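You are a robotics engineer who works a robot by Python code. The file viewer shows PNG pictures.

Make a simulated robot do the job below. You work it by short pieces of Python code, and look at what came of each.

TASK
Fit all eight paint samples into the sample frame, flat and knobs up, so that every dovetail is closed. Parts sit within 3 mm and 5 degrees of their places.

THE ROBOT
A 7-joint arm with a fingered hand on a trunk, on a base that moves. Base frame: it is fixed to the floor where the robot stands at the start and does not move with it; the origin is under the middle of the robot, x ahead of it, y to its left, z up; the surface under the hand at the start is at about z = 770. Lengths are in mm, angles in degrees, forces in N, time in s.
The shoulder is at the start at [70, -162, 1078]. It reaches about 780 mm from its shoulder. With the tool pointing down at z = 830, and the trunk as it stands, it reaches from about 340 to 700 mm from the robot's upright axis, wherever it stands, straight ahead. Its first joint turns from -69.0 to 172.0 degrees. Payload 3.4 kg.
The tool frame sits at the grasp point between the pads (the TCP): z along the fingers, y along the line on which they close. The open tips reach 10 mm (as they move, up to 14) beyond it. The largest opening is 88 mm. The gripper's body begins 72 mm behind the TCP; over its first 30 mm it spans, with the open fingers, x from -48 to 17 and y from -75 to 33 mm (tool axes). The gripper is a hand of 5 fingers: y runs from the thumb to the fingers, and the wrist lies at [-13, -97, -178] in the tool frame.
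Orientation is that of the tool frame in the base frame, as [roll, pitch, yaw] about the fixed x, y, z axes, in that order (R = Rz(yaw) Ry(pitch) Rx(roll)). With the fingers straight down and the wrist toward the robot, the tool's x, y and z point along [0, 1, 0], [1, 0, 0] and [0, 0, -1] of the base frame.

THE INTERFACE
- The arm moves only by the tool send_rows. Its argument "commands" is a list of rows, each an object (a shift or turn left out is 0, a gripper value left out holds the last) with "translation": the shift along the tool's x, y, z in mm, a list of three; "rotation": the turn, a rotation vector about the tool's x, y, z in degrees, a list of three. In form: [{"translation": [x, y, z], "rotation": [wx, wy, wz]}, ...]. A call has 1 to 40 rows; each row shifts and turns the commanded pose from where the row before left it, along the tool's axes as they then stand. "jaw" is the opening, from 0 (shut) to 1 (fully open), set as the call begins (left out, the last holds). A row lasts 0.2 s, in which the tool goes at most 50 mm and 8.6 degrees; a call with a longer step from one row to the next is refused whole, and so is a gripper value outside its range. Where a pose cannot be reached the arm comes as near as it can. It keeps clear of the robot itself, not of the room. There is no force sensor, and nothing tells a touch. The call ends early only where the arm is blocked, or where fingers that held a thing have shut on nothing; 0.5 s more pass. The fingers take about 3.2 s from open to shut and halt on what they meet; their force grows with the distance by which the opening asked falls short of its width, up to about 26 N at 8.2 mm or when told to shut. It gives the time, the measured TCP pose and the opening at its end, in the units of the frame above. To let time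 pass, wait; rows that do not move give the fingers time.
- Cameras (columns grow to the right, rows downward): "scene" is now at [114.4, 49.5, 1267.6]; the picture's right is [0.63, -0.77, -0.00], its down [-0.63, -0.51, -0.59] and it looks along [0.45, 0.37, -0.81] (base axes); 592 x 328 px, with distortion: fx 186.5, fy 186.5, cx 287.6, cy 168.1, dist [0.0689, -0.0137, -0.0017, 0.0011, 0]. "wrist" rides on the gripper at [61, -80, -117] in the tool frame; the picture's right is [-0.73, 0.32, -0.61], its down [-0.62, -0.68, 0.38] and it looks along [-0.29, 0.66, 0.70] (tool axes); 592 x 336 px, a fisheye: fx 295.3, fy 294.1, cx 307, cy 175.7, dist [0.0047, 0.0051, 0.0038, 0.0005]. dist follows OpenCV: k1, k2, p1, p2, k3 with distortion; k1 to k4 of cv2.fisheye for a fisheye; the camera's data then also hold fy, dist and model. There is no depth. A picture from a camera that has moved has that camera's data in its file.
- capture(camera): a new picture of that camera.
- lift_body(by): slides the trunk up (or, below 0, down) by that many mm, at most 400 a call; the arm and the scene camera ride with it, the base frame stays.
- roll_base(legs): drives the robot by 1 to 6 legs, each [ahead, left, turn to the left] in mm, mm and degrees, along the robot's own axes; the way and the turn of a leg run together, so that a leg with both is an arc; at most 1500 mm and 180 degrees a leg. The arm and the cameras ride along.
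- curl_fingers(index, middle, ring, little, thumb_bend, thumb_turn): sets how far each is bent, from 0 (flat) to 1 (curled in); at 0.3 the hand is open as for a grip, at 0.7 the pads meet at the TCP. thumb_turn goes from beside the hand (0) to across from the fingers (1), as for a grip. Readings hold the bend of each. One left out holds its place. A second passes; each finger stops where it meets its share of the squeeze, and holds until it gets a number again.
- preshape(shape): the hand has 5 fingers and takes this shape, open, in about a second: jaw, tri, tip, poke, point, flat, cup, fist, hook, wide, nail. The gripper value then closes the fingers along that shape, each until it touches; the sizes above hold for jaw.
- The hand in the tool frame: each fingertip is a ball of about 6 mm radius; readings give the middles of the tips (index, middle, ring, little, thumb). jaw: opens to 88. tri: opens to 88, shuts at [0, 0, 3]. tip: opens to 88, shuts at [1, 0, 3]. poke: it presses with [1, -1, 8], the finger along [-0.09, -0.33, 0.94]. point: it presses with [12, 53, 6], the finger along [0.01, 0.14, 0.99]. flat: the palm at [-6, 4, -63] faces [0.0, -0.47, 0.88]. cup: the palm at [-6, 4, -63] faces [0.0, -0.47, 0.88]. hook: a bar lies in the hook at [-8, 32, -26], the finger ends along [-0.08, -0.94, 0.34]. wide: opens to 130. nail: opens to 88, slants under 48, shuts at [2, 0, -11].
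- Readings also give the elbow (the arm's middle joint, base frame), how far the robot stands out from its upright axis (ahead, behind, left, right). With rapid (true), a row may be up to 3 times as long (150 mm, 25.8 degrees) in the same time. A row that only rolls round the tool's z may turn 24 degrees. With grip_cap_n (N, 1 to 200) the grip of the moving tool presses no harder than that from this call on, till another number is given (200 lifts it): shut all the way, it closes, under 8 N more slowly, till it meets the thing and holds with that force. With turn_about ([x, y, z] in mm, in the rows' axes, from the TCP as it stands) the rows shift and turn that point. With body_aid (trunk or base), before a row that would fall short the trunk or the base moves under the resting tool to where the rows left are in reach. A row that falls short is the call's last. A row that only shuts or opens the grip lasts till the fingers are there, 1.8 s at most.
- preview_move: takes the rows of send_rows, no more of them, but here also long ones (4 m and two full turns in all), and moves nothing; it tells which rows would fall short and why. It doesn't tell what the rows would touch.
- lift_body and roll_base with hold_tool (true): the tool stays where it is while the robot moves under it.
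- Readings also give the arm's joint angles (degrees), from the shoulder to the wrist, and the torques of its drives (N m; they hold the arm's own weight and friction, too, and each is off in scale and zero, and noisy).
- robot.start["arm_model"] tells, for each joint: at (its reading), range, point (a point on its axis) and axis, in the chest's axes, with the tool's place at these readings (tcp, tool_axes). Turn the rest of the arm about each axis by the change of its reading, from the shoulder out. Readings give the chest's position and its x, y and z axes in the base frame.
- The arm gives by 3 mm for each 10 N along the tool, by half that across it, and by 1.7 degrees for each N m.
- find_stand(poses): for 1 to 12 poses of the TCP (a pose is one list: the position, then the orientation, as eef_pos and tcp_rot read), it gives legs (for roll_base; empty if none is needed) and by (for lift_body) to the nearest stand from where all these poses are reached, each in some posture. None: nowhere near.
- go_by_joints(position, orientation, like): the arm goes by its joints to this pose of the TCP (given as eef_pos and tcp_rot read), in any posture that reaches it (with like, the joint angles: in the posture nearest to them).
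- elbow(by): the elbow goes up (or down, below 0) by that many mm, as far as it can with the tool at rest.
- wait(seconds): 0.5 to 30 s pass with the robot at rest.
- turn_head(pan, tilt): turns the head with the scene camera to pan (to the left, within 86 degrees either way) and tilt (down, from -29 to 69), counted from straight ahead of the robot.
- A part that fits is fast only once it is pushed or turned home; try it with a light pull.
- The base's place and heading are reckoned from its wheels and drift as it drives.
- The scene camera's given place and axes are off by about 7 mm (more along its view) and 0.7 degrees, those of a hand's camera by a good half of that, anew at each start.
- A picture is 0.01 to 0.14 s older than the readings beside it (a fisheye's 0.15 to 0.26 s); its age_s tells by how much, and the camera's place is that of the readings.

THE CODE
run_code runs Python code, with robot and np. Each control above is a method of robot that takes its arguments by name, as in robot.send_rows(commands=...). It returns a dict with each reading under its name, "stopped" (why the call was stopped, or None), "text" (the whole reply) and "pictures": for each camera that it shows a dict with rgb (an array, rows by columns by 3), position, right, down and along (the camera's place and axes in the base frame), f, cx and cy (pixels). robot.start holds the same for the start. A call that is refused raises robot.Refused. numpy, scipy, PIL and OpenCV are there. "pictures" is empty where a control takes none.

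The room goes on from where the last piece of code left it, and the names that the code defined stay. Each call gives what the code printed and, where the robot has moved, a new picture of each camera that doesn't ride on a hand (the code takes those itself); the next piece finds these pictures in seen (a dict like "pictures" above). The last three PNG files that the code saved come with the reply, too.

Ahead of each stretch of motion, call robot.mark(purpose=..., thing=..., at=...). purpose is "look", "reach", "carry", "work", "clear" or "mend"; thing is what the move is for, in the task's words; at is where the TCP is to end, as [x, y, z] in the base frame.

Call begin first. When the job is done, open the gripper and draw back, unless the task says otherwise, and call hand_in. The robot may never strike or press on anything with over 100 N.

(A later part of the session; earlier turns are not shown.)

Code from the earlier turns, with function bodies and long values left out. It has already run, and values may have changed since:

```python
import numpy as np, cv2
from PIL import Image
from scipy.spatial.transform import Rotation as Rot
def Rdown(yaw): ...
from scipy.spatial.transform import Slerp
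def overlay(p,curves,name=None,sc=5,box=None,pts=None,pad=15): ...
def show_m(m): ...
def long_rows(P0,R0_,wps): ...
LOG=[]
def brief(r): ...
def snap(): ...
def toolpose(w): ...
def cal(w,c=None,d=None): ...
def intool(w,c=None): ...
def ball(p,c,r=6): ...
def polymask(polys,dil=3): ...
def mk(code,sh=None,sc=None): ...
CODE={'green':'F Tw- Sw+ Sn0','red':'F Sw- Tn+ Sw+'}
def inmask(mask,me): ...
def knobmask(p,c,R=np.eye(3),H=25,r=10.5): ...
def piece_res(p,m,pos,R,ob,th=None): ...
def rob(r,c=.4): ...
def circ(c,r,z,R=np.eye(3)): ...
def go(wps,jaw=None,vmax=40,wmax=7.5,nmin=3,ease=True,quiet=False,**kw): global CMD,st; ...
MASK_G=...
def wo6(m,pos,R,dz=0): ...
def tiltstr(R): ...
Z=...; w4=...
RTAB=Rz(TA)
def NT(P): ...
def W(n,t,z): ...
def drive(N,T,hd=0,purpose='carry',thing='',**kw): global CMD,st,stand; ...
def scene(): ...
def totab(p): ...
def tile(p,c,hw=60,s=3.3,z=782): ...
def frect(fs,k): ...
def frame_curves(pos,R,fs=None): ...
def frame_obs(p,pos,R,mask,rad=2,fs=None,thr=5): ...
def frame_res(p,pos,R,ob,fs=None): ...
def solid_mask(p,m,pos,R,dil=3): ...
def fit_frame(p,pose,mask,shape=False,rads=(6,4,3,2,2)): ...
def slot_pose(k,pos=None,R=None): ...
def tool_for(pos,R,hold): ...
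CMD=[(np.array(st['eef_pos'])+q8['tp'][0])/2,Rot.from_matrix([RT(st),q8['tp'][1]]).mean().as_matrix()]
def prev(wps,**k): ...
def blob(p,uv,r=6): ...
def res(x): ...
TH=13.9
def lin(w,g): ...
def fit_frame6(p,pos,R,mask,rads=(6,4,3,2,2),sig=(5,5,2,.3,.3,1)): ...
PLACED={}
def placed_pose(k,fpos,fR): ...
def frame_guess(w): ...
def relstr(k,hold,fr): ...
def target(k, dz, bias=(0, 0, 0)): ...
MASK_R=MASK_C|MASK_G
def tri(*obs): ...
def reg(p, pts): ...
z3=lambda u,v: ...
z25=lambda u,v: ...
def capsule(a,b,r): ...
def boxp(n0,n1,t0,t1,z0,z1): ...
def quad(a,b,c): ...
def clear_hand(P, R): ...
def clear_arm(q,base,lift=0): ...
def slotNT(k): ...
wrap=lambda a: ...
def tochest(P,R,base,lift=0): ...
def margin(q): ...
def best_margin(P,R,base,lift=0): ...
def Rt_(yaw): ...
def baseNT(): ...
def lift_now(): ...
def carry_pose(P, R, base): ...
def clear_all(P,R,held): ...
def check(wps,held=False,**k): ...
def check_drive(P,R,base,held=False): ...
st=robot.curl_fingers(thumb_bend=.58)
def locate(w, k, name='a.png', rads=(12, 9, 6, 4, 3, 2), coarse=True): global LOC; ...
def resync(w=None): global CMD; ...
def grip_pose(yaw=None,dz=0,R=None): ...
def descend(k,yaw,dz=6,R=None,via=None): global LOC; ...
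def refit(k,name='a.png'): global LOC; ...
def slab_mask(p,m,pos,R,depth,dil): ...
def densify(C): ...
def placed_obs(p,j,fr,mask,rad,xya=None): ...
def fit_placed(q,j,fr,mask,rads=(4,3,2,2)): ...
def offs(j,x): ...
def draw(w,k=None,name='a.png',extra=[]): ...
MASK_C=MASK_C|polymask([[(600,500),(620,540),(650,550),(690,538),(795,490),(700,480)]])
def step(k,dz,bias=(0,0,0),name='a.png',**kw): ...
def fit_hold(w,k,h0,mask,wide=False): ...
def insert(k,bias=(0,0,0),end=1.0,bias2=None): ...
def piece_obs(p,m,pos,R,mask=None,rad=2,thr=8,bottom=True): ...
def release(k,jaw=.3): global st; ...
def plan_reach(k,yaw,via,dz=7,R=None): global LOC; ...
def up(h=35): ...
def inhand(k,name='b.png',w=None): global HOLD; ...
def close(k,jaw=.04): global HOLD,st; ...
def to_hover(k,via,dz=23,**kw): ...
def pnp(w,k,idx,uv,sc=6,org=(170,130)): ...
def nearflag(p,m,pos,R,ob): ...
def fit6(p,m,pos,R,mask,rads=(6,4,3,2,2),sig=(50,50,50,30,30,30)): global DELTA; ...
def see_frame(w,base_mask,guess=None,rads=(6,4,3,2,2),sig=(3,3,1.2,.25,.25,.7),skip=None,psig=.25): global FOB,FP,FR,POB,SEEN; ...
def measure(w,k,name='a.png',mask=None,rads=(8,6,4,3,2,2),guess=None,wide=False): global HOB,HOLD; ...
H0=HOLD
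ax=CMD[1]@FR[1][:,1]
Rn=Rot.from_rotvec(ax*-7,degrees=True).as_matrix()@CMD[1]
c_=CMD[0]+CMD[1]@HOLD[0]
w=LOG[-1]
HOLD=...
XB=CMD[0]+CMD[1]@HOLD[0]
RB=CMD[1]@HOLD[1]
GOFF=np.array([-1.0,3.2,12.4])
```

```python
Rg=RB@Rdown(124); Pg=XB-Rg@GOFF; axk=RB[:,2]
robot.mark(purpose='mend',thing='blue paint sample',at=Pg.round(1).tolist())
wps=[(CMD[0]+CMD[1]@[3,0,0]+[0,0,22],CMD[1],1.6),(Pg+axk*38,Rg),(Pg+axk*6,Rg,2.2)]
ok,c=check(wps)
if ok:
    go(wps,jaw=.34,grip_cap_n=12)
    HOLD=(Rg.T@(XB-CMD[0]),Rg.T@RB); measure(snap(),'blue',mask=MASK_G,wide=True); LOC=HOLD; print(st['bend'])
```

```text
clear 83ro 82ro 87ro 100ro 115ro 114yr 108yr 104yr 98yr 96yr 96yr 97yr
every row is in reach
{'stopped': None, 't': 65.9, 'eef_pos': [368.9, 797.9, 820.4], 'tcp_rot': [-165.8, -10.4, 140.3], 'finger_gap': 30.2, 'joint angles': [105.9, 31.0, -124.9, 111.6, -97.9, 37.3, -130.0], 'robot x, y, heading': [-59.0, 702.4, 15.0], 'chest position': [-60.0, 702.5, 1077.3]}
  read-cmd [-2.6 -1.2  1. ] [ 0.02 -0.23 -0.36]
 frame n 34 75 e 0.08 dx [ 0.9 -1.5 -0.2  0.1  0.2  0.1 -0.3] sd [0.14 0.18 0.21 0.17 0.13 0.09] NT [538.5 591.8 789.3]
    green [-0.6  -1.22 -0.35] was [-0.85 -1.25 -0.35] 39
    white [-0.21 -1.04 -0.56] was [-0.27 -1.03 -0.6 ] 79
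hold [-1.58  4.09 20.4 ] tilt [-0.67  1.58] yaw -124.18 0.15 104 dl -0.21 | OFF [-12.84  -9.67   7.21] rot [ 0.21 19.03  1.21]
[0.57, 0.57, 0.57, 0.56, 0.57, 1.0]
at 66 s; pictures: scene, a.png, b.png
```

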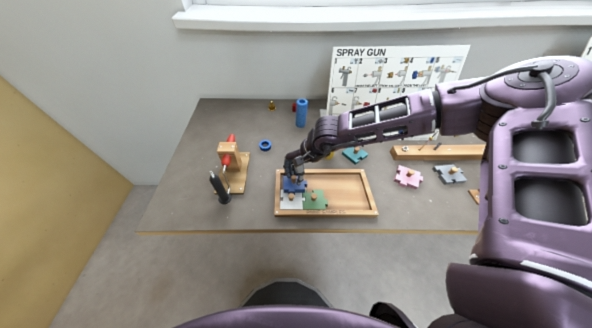

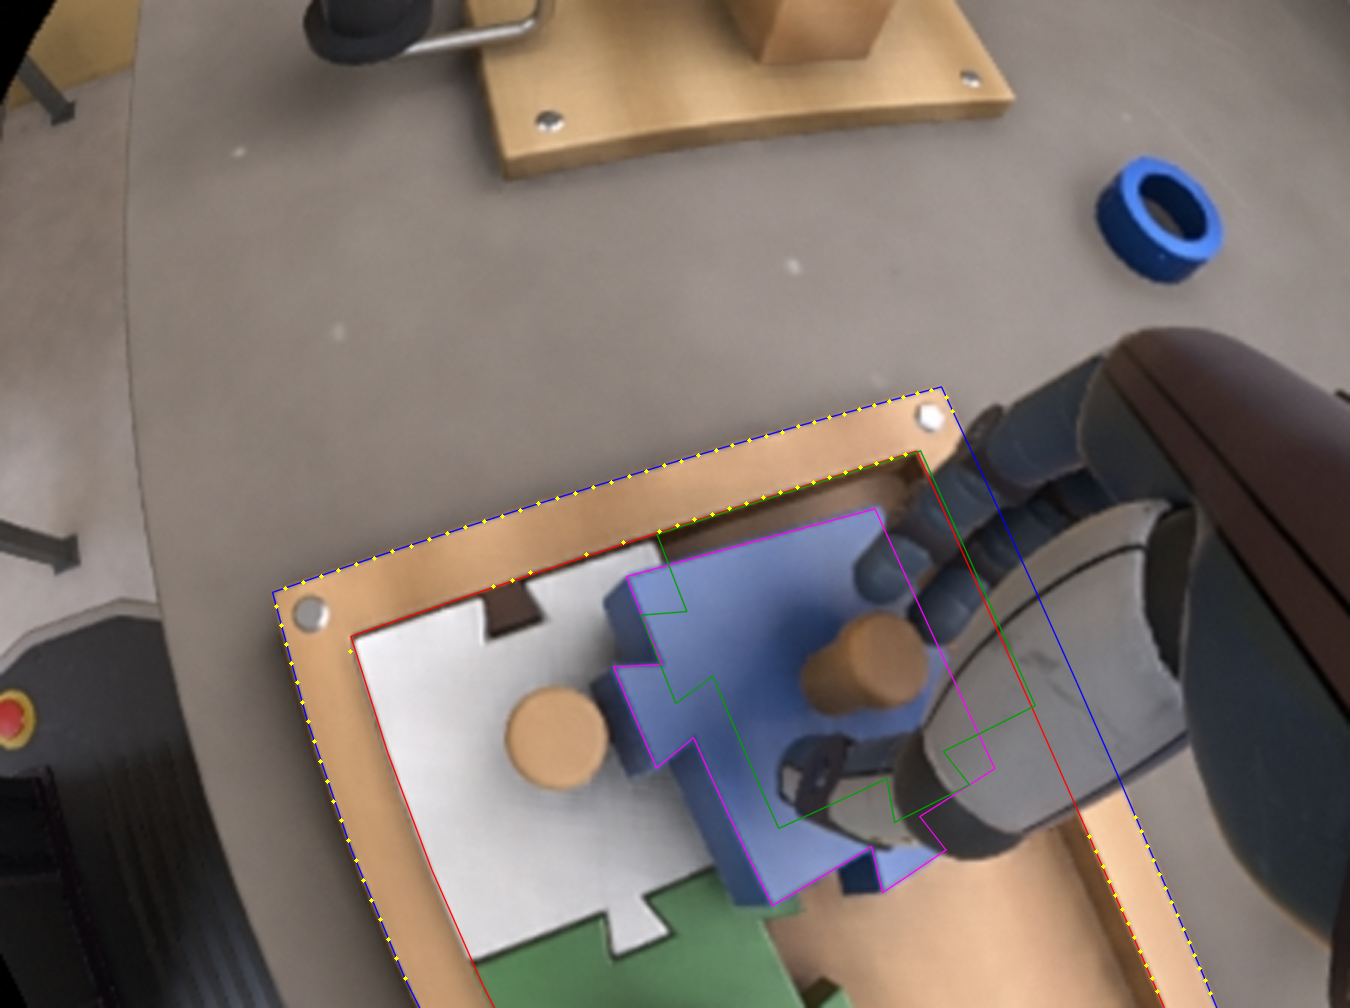

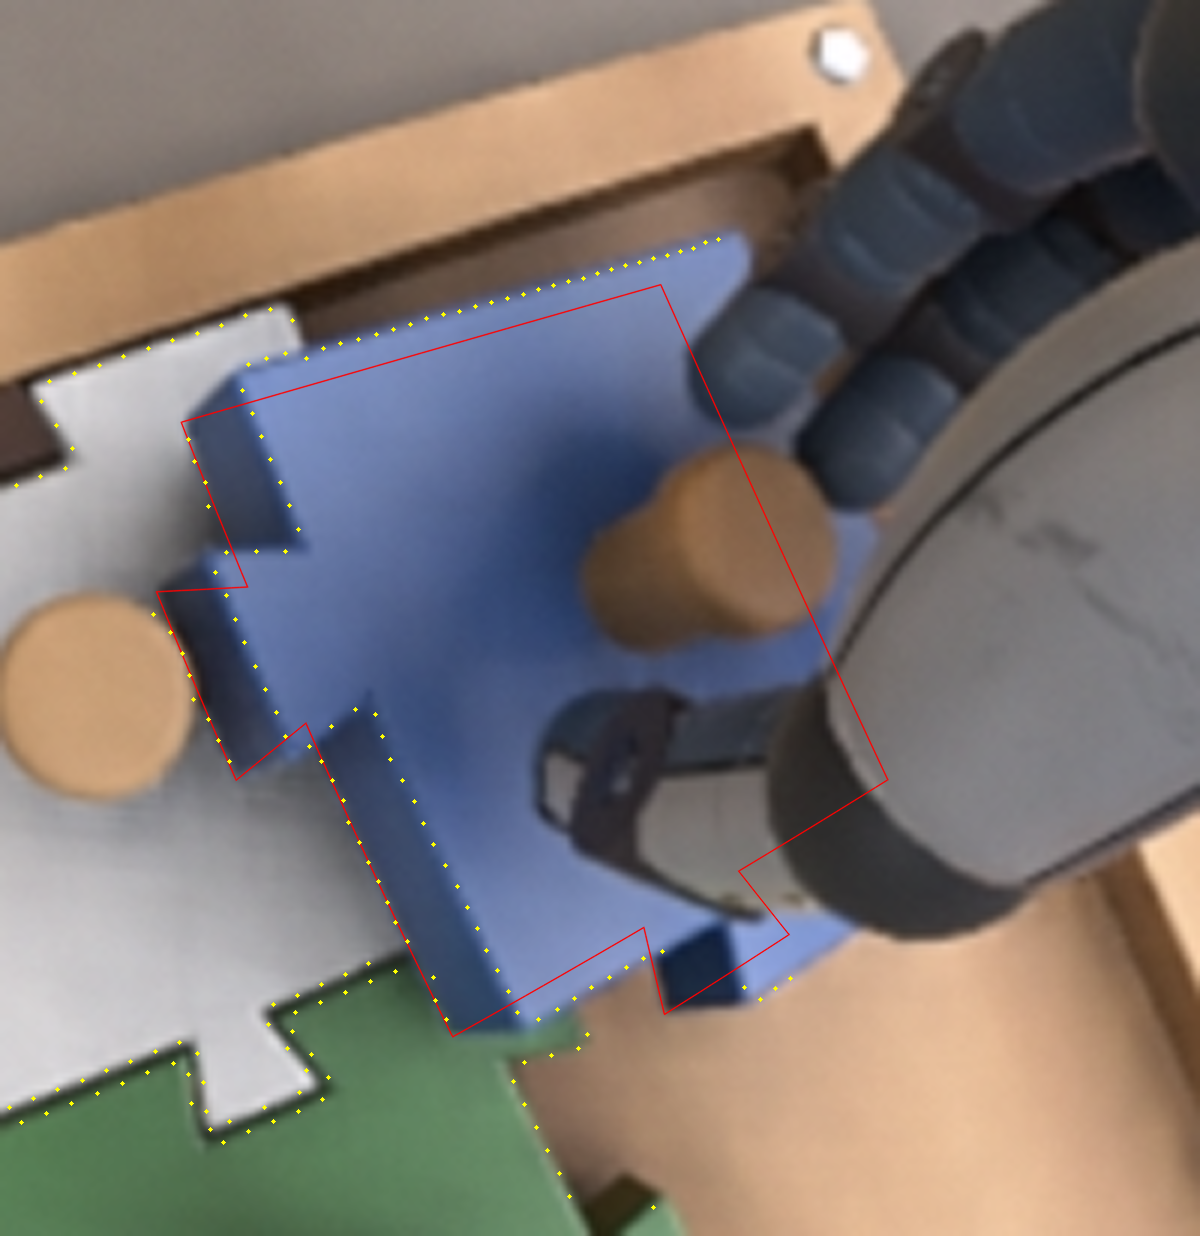

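```python
for j in SEEN: PLACED[j]=tuple(SEEN[j][0])
def close(k,f=.66,th=.73):
    global st,HOLD
    go([grip_pose()],nmin=2,ease=False,jaw=.24,quiet=True)
    st=robot.curl_fingers(index=f,middle=f,ring=f,little=f,thumb_bend=th); print(st['t'],st['finger_gap'],st['bend'],st['fingertips'])
    HOLD=(GOFF-[0,0,1.2],LOC[1]); return inhand(k,'c.png')
LOC=(np.array([-1.2,3.5,19.4]),LOC[1])
close('blue');
```

```text
67.9 3.0 [0.66, 0.64, 0.65, 0.66, 0.69, 1.0] [[4.4, 9.3, 4.6], [-8.5, 11.3, 4.6], [-23.4, 10.7, 0.7], [-36.2, 13.3, -10.3], [2.4, -9.0, 3.1]]
hold [-4.7   2.71 13.56] tilt [0.98 1.29] yaw -122.67 0.14 106
at 68 s; pictures: scene, c.png
```

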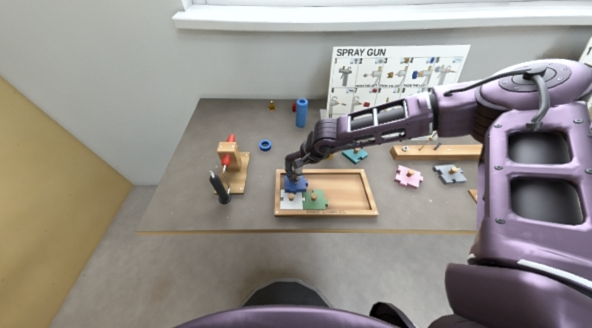

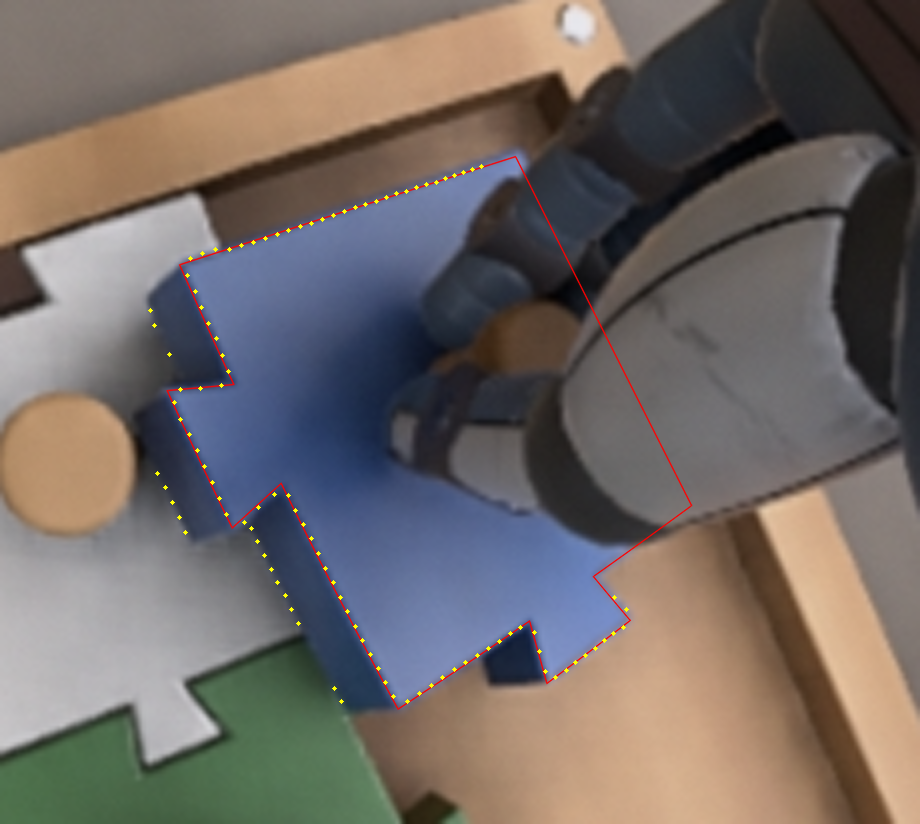

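```python
measure(snap(),'blue',None); print(st['text'])
ws=[w4,[w for w in LOG if w.get('k')=='white'][1],[w for w in LOG if w.get('k')=='blue'][2],LOG[-1]]
Image.fromarray(np.hstack([overlay(intool(w),[ball(intool(w),c,5.3) for c in ([5,10,3],[0,-8,3])],None,6,(260,185,335,275)) for w in ws])).save('a.png')
```

```text
frame n 37 76 e 0.08 dx [-0.5 -0.8  0.3  0.1  0.1  0.1 -0.4] sd [0.14 0.17 0.2  0.17 0.12 0.09] NT [538.1 590.9 788.3]
    green [-0.45 -1.26 -0.35] was [-0.6  -1.22 -0.35] 33
    white [-0.12 -1.11 -0.48] was [-0.21 -1.04 -0.56] 82
hold [-4.69  2.7  13.55] tilt [0.94 1.29] yaw -122.64 0.15 105 dl -0.39 | OFF [-10.33 -12.44   6.84] rot [-0.65 17.81  2.93]
t: 67.9
eef_pos: [369.4, 798.5, 814.5]
tcp_rot: [-165.9, -10.3, 140.3]
finger_gap: 3.0
shape: fingers
bend: [0.66, 0.64, 0.65, 0.66, 0.69, 1.0]
fingertips: [[4.4, 9.3, 4.6], [-8.5, 11.3, 4.6], [-23.4, 10.7, 0.7], [-36.2, 13.3, -10.3], [2.4, -9.0, 3.1]]
joint angles: [105.0, 30.8, -125.1, 111.4, -99.5, 36.9, -129.2]
joint torques: [10.69, -0.07, 4.12, -0.31, 0.09, -0.15, -0.12]
elbow: [349.4, 502.9, 1135.2]
trunk travel left (down, up): [-564.0, 376.0]
robot x, y, heading: [-58.9, 702.4, 15.0]
stands out: [506.0, 261.0, 261.0, 373.0]
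chest position: [-59.9, 702.6, 1077.3]
chest axes: [[0.9663, 0.2575, -0.0009], [-0.2575, 0.9663, 0.0013], [0.0013, -0.001, 1.0]]
head pan, tilt: [-0.1, 52.0]
at 68 s; pictures: a.png
```

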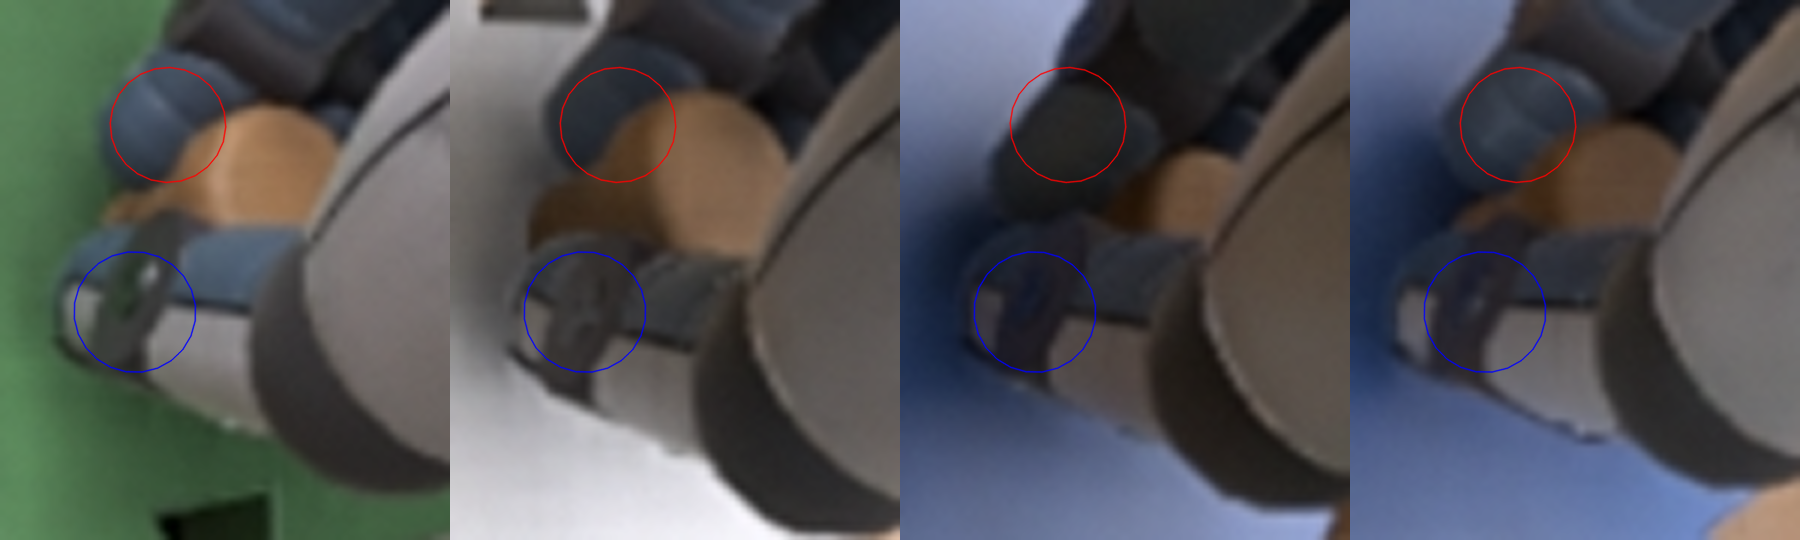

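```python
st=robot.curl_fingers(index=.59,middle=.59,thumb_bend=.63)
measure(snap(),'blue',None,mask=MASK_R|MASK_C); LOC=HOLD
GOFF=np.array([0.0,3.2,12.8])
go([grip_pose()],nmin=2,ease=False,quiet=True,grip_cap_n=9)
measure(snap(),'blue',None,mask=MASK_R|MASK_C,wide=True) if False else None
st=robot.curl_fingers(index=.65,middle=.685,thumb_bend=.715); print(st['t'],st['finger_gap'],st['bend'],st['fingertips'])
HOLD=(GOFF-[0,0,.5],LOC[1]); inhand('blue','c.png');
```

```text
frame n 31 74 e 0.07 dx [-0.5  0.2 -0.1  0.   0.1  0.  -0.3] sd [0.14 0.18 0.2  0.18 0.12 0.09] NT [538.6 590.7 788.5]
    green [-0.58 -1.26 -0.28] was [-0.6  -1.22 -0.35] 32
    white [-0.14 -1.09 -0.46] was [-0.21 -1.04 -0.56] 81
hold [-5.13  1.35 14.05] tilt [-0.08  2.2 ] yaw -124.78 0.13 103 dl -0.28 | OFF [-11.53 -13.22   6.93] rot [-0.66 19.11  0.82]
71.4 6.9 [0.61, 0.6, 0.65, 0.66, 0.71, 1.0] [[4.7, 13.8, 5.2], [-9.2, 15.9, 3.5], [-23.4, 10.7, 0.7], [-36.2, 13.3, -10.3], [-1.3, -6.4, 3.0]]
hold [ 1.08  3.93 12.62] tilt [-0.18  1.7 ] yaw -125.04 0.14 110
at 71 s; pictures: scene, c.png
```

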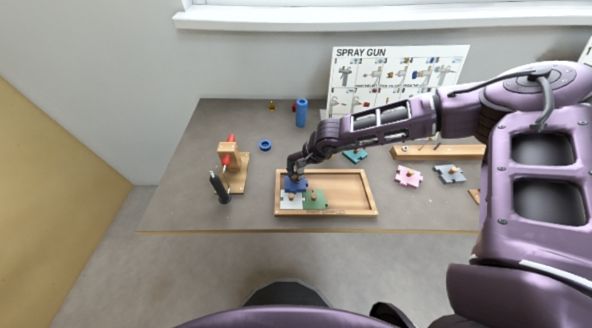

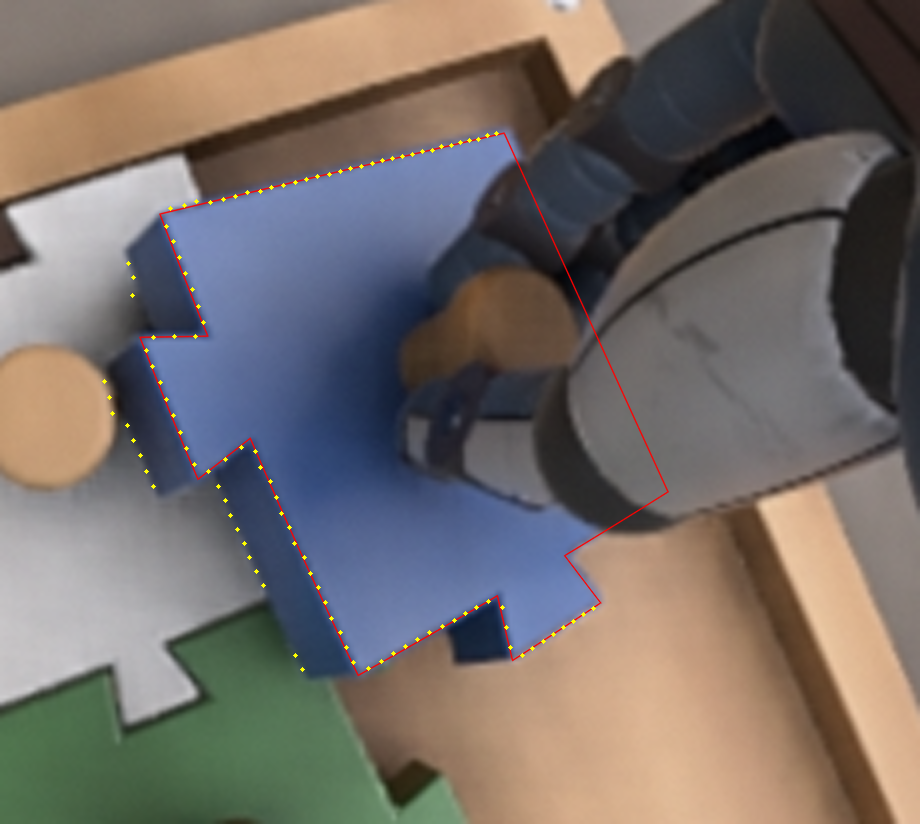

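```python
st=robot.curl_fingers(middle=.685); print(st['t'],st['finger_gap'],st['bend'],st['fingertips'])
inhand('blue','c.png');
```

```text
72.7 7.9 [0.62, 0.67, 0.65, 0.66, 0.68, 1.0] [[5.9, 15.3, 3.4], [-10.5, 8.6, 4.1], [-23.4, 10.7, 0.7], [-36.2, 13.3, -10.3], [-3.3, -7.0, 2.5]]
hold [ 0.9   4.65 12.06] tilt [0.06 1.64] yaw -124.26 0.14 107
at 73 s; pictures: scene, c.png
```

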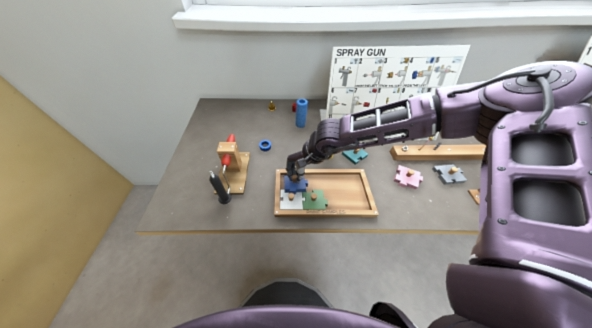

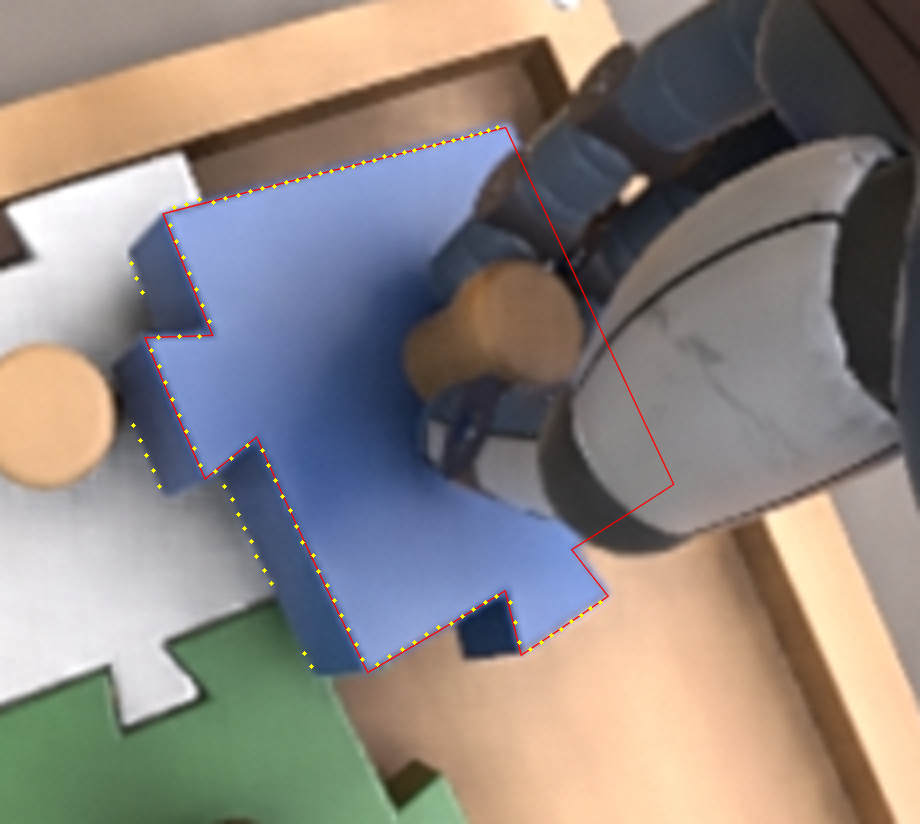

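```python
def curl(**k):
    global st
    st=robot.curl_fingers(**k); print(st['t'],st['finger_gap'],st['bend'],[st['fingertips'][i] for i in (0,1,4)])
curl(thumb_bend=.635)
curl(index=.66,middle=.672)
inhand('blue','b.png')
curl(thumb_bend=.705)
inhand('blue','c.png');
```

```text
73.7 13.4 [0.62, 0.67, 0.65, 0.66, 0.65, 1.0] [[7.1, 14.4, 4.0], [-10.2, 9.1, 2.5], [-3.5, -12.0, 2.2]]
74.6 10.9 [0.63, 0.67, 0.65, 0.66, 0.65, 1.0] [[4.7, 11.9, 4.3], [-10.2, 9.1, 2.5], [-3.5, -12.0, 2.2]]
hold [ 1.87  0.86 12.21] tilt [-0.61  1.79] yaw -126.59 0.18 113
75.9 8.2 [0.61, 0.67, 0.65, 0.66, 0.71, 1.0] [[4.7, 14.9, 3.5], [-10.2, 9.1, 2.5], [-3.0, -6.3, 2.9]]
hold [ 3.07  4.34 12.51] tilt [-0.53  1.58] yaw -125.54 0.16 113
at 76 s; pictures: scene, b.png, c.png
```

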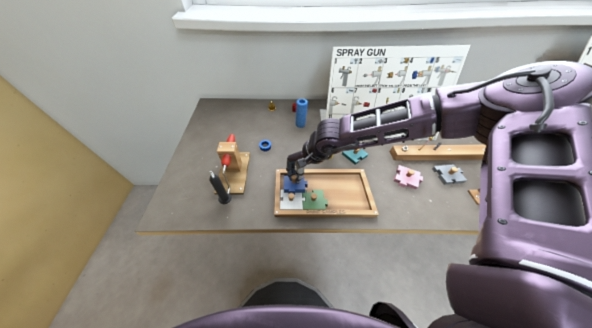

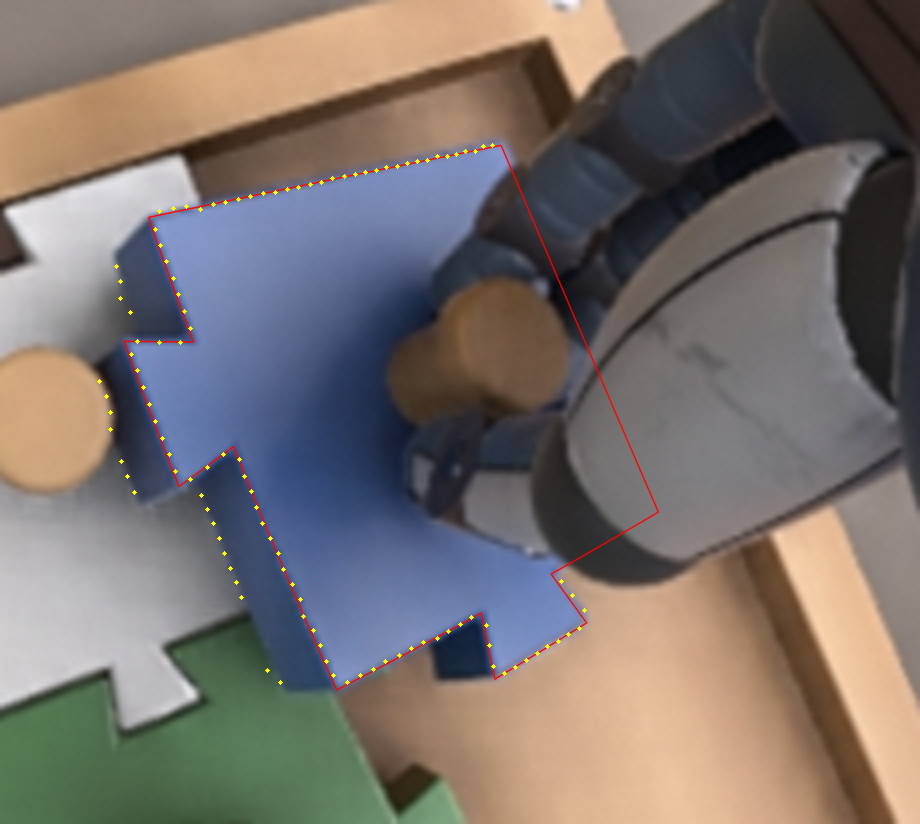

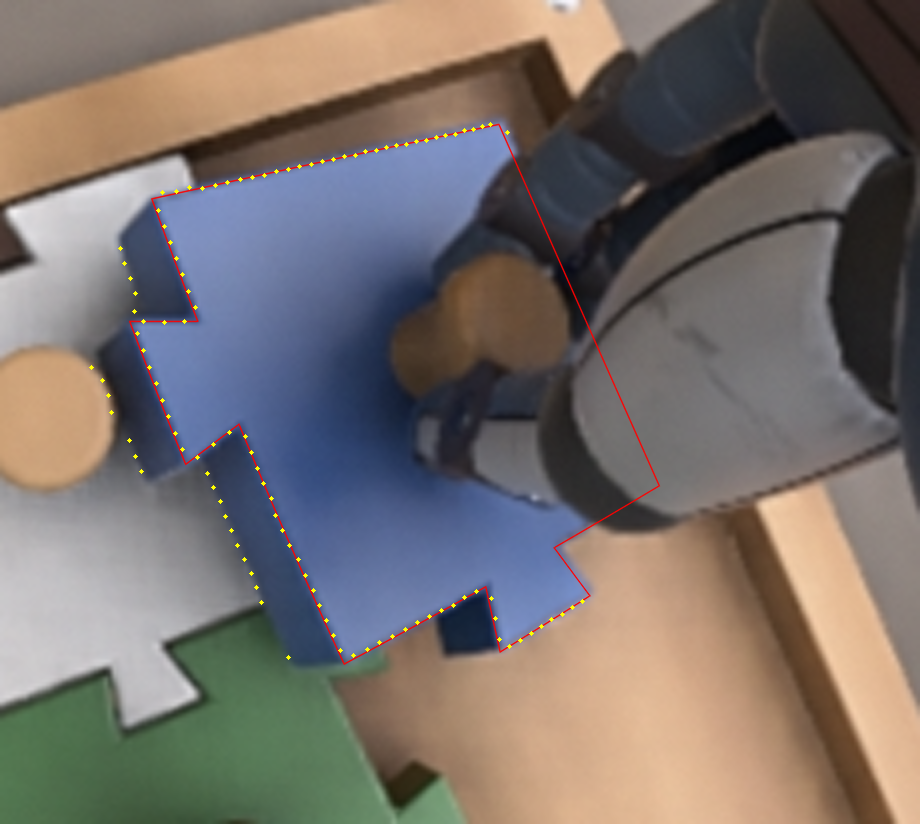

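```python
st=robot.send_rows(commands=[Z],jaw=.27,grip_cap_n=16); print(st['bend'],st['fingertips'])
def lying(k,dz,name=None):
    global LOC
    d,a=measure(snap(),k,name,mask=MASK_R|MASK_C,wide=True)
    v=HOLD[0]-intool(LOG[-1])['position']; t=(dz-d[2])/(FR[1][:,2]@v); LOC=(HOLD[0]+t*v,HOLD[1]); print('LOC',LOC[0].round(2))
lying('blue',7.9)
GOFF=np.array([-.4,2.0,12.0])
go([grip_pose()],nmin=2,ease=False,quiet=True); HOLD=(GOFF+[-.4,.5,.9],HOLD[1])
lying('blue',7.9,'a.png'); print(st['fingertips'])
```

```text
[0.58, 0.59, 0.59, 0.59, 0.59, 1.0] [[5.3, 18.9, 3.0], [-10.5, 17.4, 3.6], [-22.6, 17.5, 1.1], [-36.2, 20.3, -9.9], [0.1, -19.4, 2.3]]
 frame n 35 78 e 0.09 dx [ 0.7 -0.9 -1.   0.1  0.1 -0.1 -0.4] sd [0.14 0.17 0.19 0.15 0.12 0.09] NT [537.8 590.7 789.9]
    green [-0.51 -1.21 -0.3 ] was [-0.6  -1.22 -0.35] 43
    white [-0.15 -1.09 -0.47] was [-0.21 -1.04 -0.56] 82
hold [ 3.19  3.37 12.32] tilt [-0.9   1.69] yaw -126.04 0.18 101 dl -0.31 | OFF [-13.17 -11.62   7.2 ] rot [-0.03 19.31 -0.63]
LOC [ 3.42  3.   11.73]
 frame n 34 76 e 0.09 dx [ 2.4  1.  -0.7  0.1  0.1 -0.1 -0.3] sd [0.14 0.17 0.19 0.16 0.12 0.09] NT [537.4 593.2 789.4]
    green [-0.46 -1.23 -0.31] was [-0.6  -1.22 -0.35] 37
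    white [-0.17 -1.07 -0.52] was [-0.21 -1.04 -0.56] 82
hold [ 0.8   2.19 12.47] tilt [-0.81  1.67] yaw -126.05 0.21 102 dl -0.34 | OFF [-13.2  -11.68   7.43] rot [-0.11 19.29 -0.63]
LOC [ 0.96  1.95 12.07]
[[5.7, 17.9, 3.3], [-10.5, 17.4, 3.6], [-22.6, 17.5, 1.1], [-36.2, 20.3, -9.9], [0.1, -19.4, 2.3]]
at 78 s; pictures: scene, a.png, b.png
```

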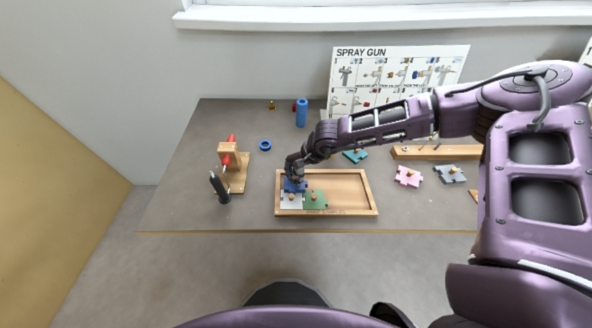

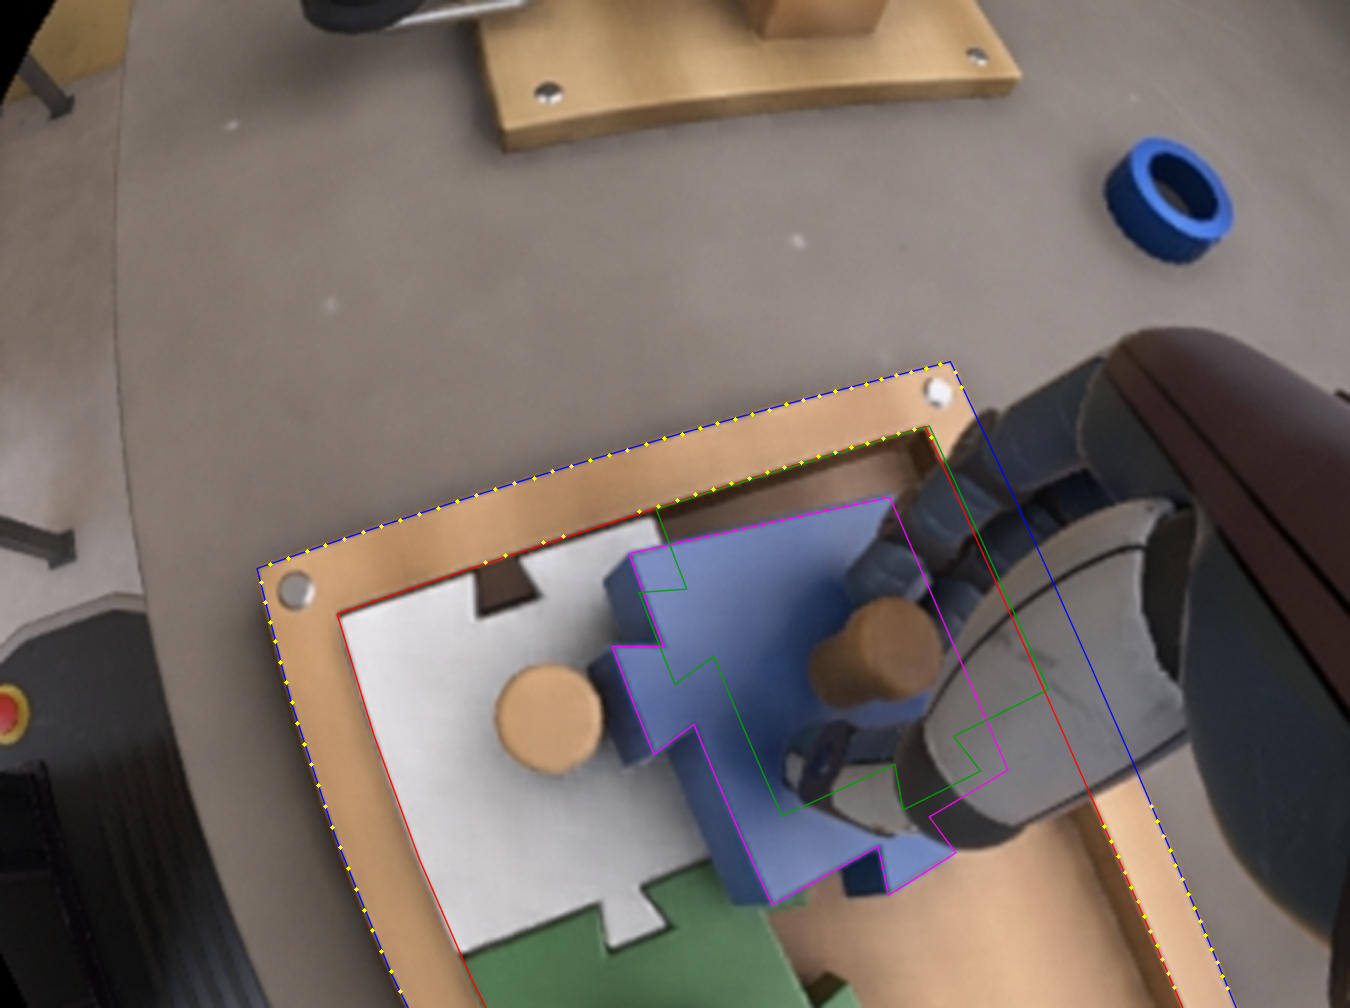

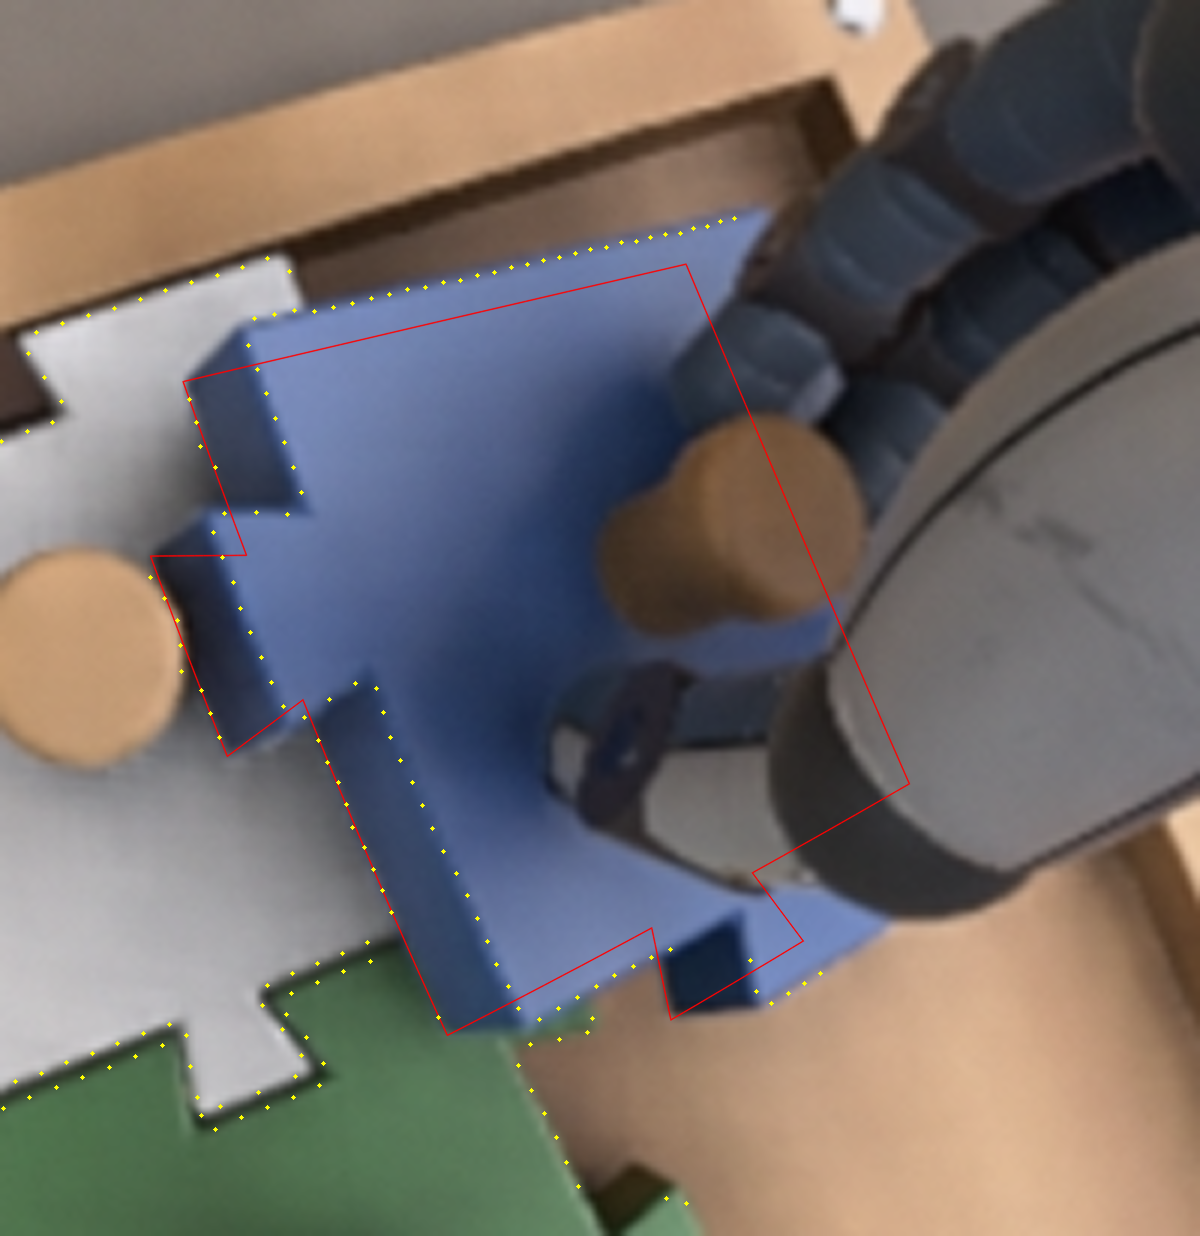

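```python
def shut(k,jaw=.04,gain=1.0):
    global st,HOLD,CMD
    d=(LOC[0]-GOFF)*gain
    if np.abs(d).max()>.5:
        st=robot.send_rows(commands=[{'translation':d.tolist(),'rotation':[0,0,0]}]+[Z]*5,jaw=jaw); CMD[0]=CMD[0]+CMD[1]@d
    else: st=robot.send_rows(commands=[Z],jaw=jaw)
    print(st['t'],st['stopped'],st['finger_gap'],st['bend'],[st['fingertips'][i] for i in (0,1,4)])
    HOLD=(GOFF-[0,0,.8],LOC[1]); return inhand(k,'c.png')
GOFF=np.array([-.6,2.0,12.0])
shut('blue');
```

```text
79.5 None 7.9 [0.68, 0.66, 0.7, 0.7, 0.67, 1.0] [[5.1, 8.4, 3.6], [-9.6, 10.0, 3.6], [0.1, -9.5, 2.2]]
hold [-2.75  2.47 11.46] tilt [-0.73  1.75] yaw -127.12 0.17 110
at 80 s; pictures: scene, c.png
```

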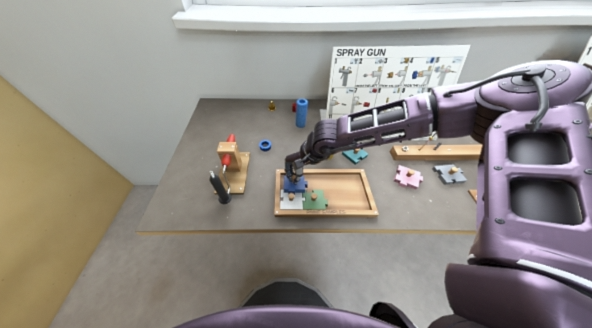

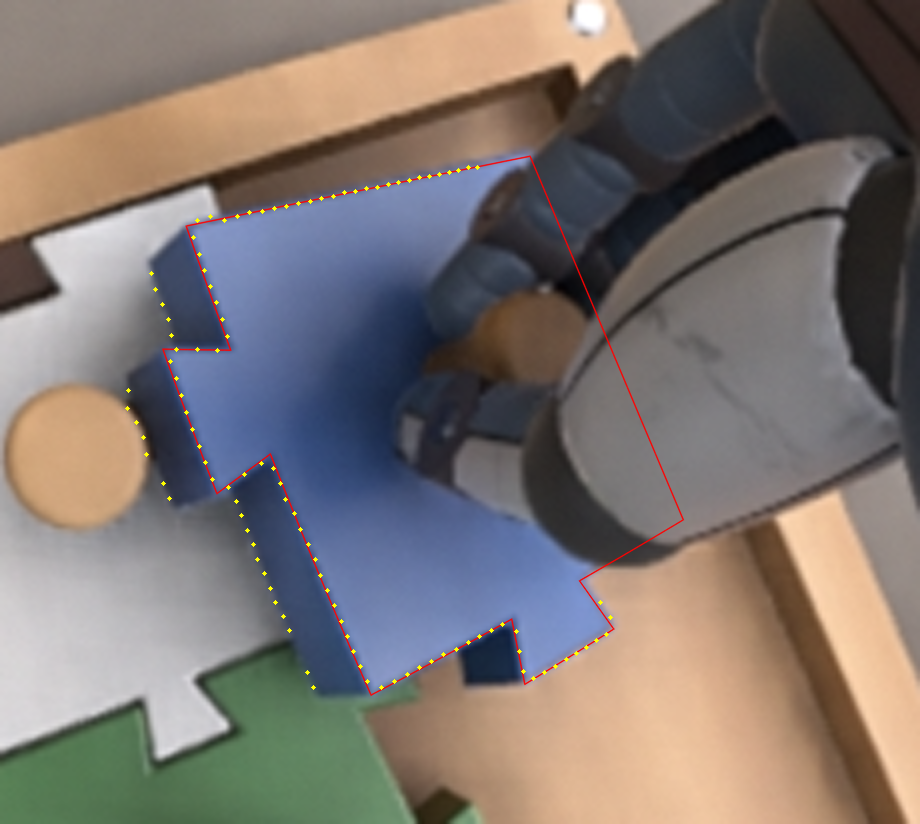

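```python
measure(LOG[-1],'blue',None)
axk=CMD[1]@HOLD[1][:,2]
tg=target('blue',20.5,(-.1,-.6,0))
robot.mark(purpose='carry',thing='blue paint sample',at=(tg[0]-[0,0,20.5]).round(1).tolist())
Rm=Slerp([0,1],Rot.from_matrix([CMD[1],tg[1]]))(.6).as_matrix()
go([(CMD[0]+axk*8,CMD[1],1),(CMD[0]+axk*17+[0,0,2],Rm),tg],vmax=10,wmax=5)
measure(snap(),'blue',wide=True); print(st['bend'])
```

```text
frame n 33 75 e 0.08 dx [-1.5 -0.3 -0.9  0.1  0.1  0.  -0.3] sd [0.14 0.17 0.2  0.17 0.12 0.09] NT [538.3 591.8 789.3]
    green [-0.53 -1.21 -0.32] was [-0.6  -1.22 -0.35] 36
    white [-0.16 -1.07 -0.49] was [-0.21 -1.04 -0.56] 78
hold [-2.75  2.48 11.46] tilt [-0.73  1.75] yaw -127.12 0.17 110 dl -0.35 | OFF [-12.61 -11.22   7.61] rot [-0.35 19.21 -1.67]
{'stopped': None, 't': 81.4, 'eef_pos': [372.9, 810.7, 824.1], 'tcp_rot': [178.3, 0.5, 143.5], 'finger_gap': 7.9, 'joint angles': [100.3, 34.3, -120.0, 123.5, -138.0, 46.6, -105.8], 'robot x, y, heading': [-58.9, 702.4, 15.0], 'chest position': [-60.0, 702.4, 1077.3]}
  read-cmd [-1.1  0.2  0.1] [ 0.08 -0.2  -0.19]
 frame n 24 68 e 0.09 dx [ 1.   0.3 -0.9  0.  -0.1  0.  -0.4] sd [0.12 0.16 0.24 0.18 0.13 0.08] NT [537.9 592.7 789.5]
    green [-0.73 -1.3  -0.29] was [-0.6  -1.22 -0.35] 15
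    white [-0.28 -1.06 -0.51] was [-0.21 -1.04 -0.56] 90
hold [-3.36  2.22 11.11] tilt [-2.6   3.43] yaw -128.33 0.14 92 dl -0.26 | OFF [-0.52 -1.3  20.41] rot [ 0.77  2.79 -1.09]
[0.7, 0.66, 0.71, 0.71, 0.67, 1.0]
at 81 s; pictures: scene, a.png, b.png
```

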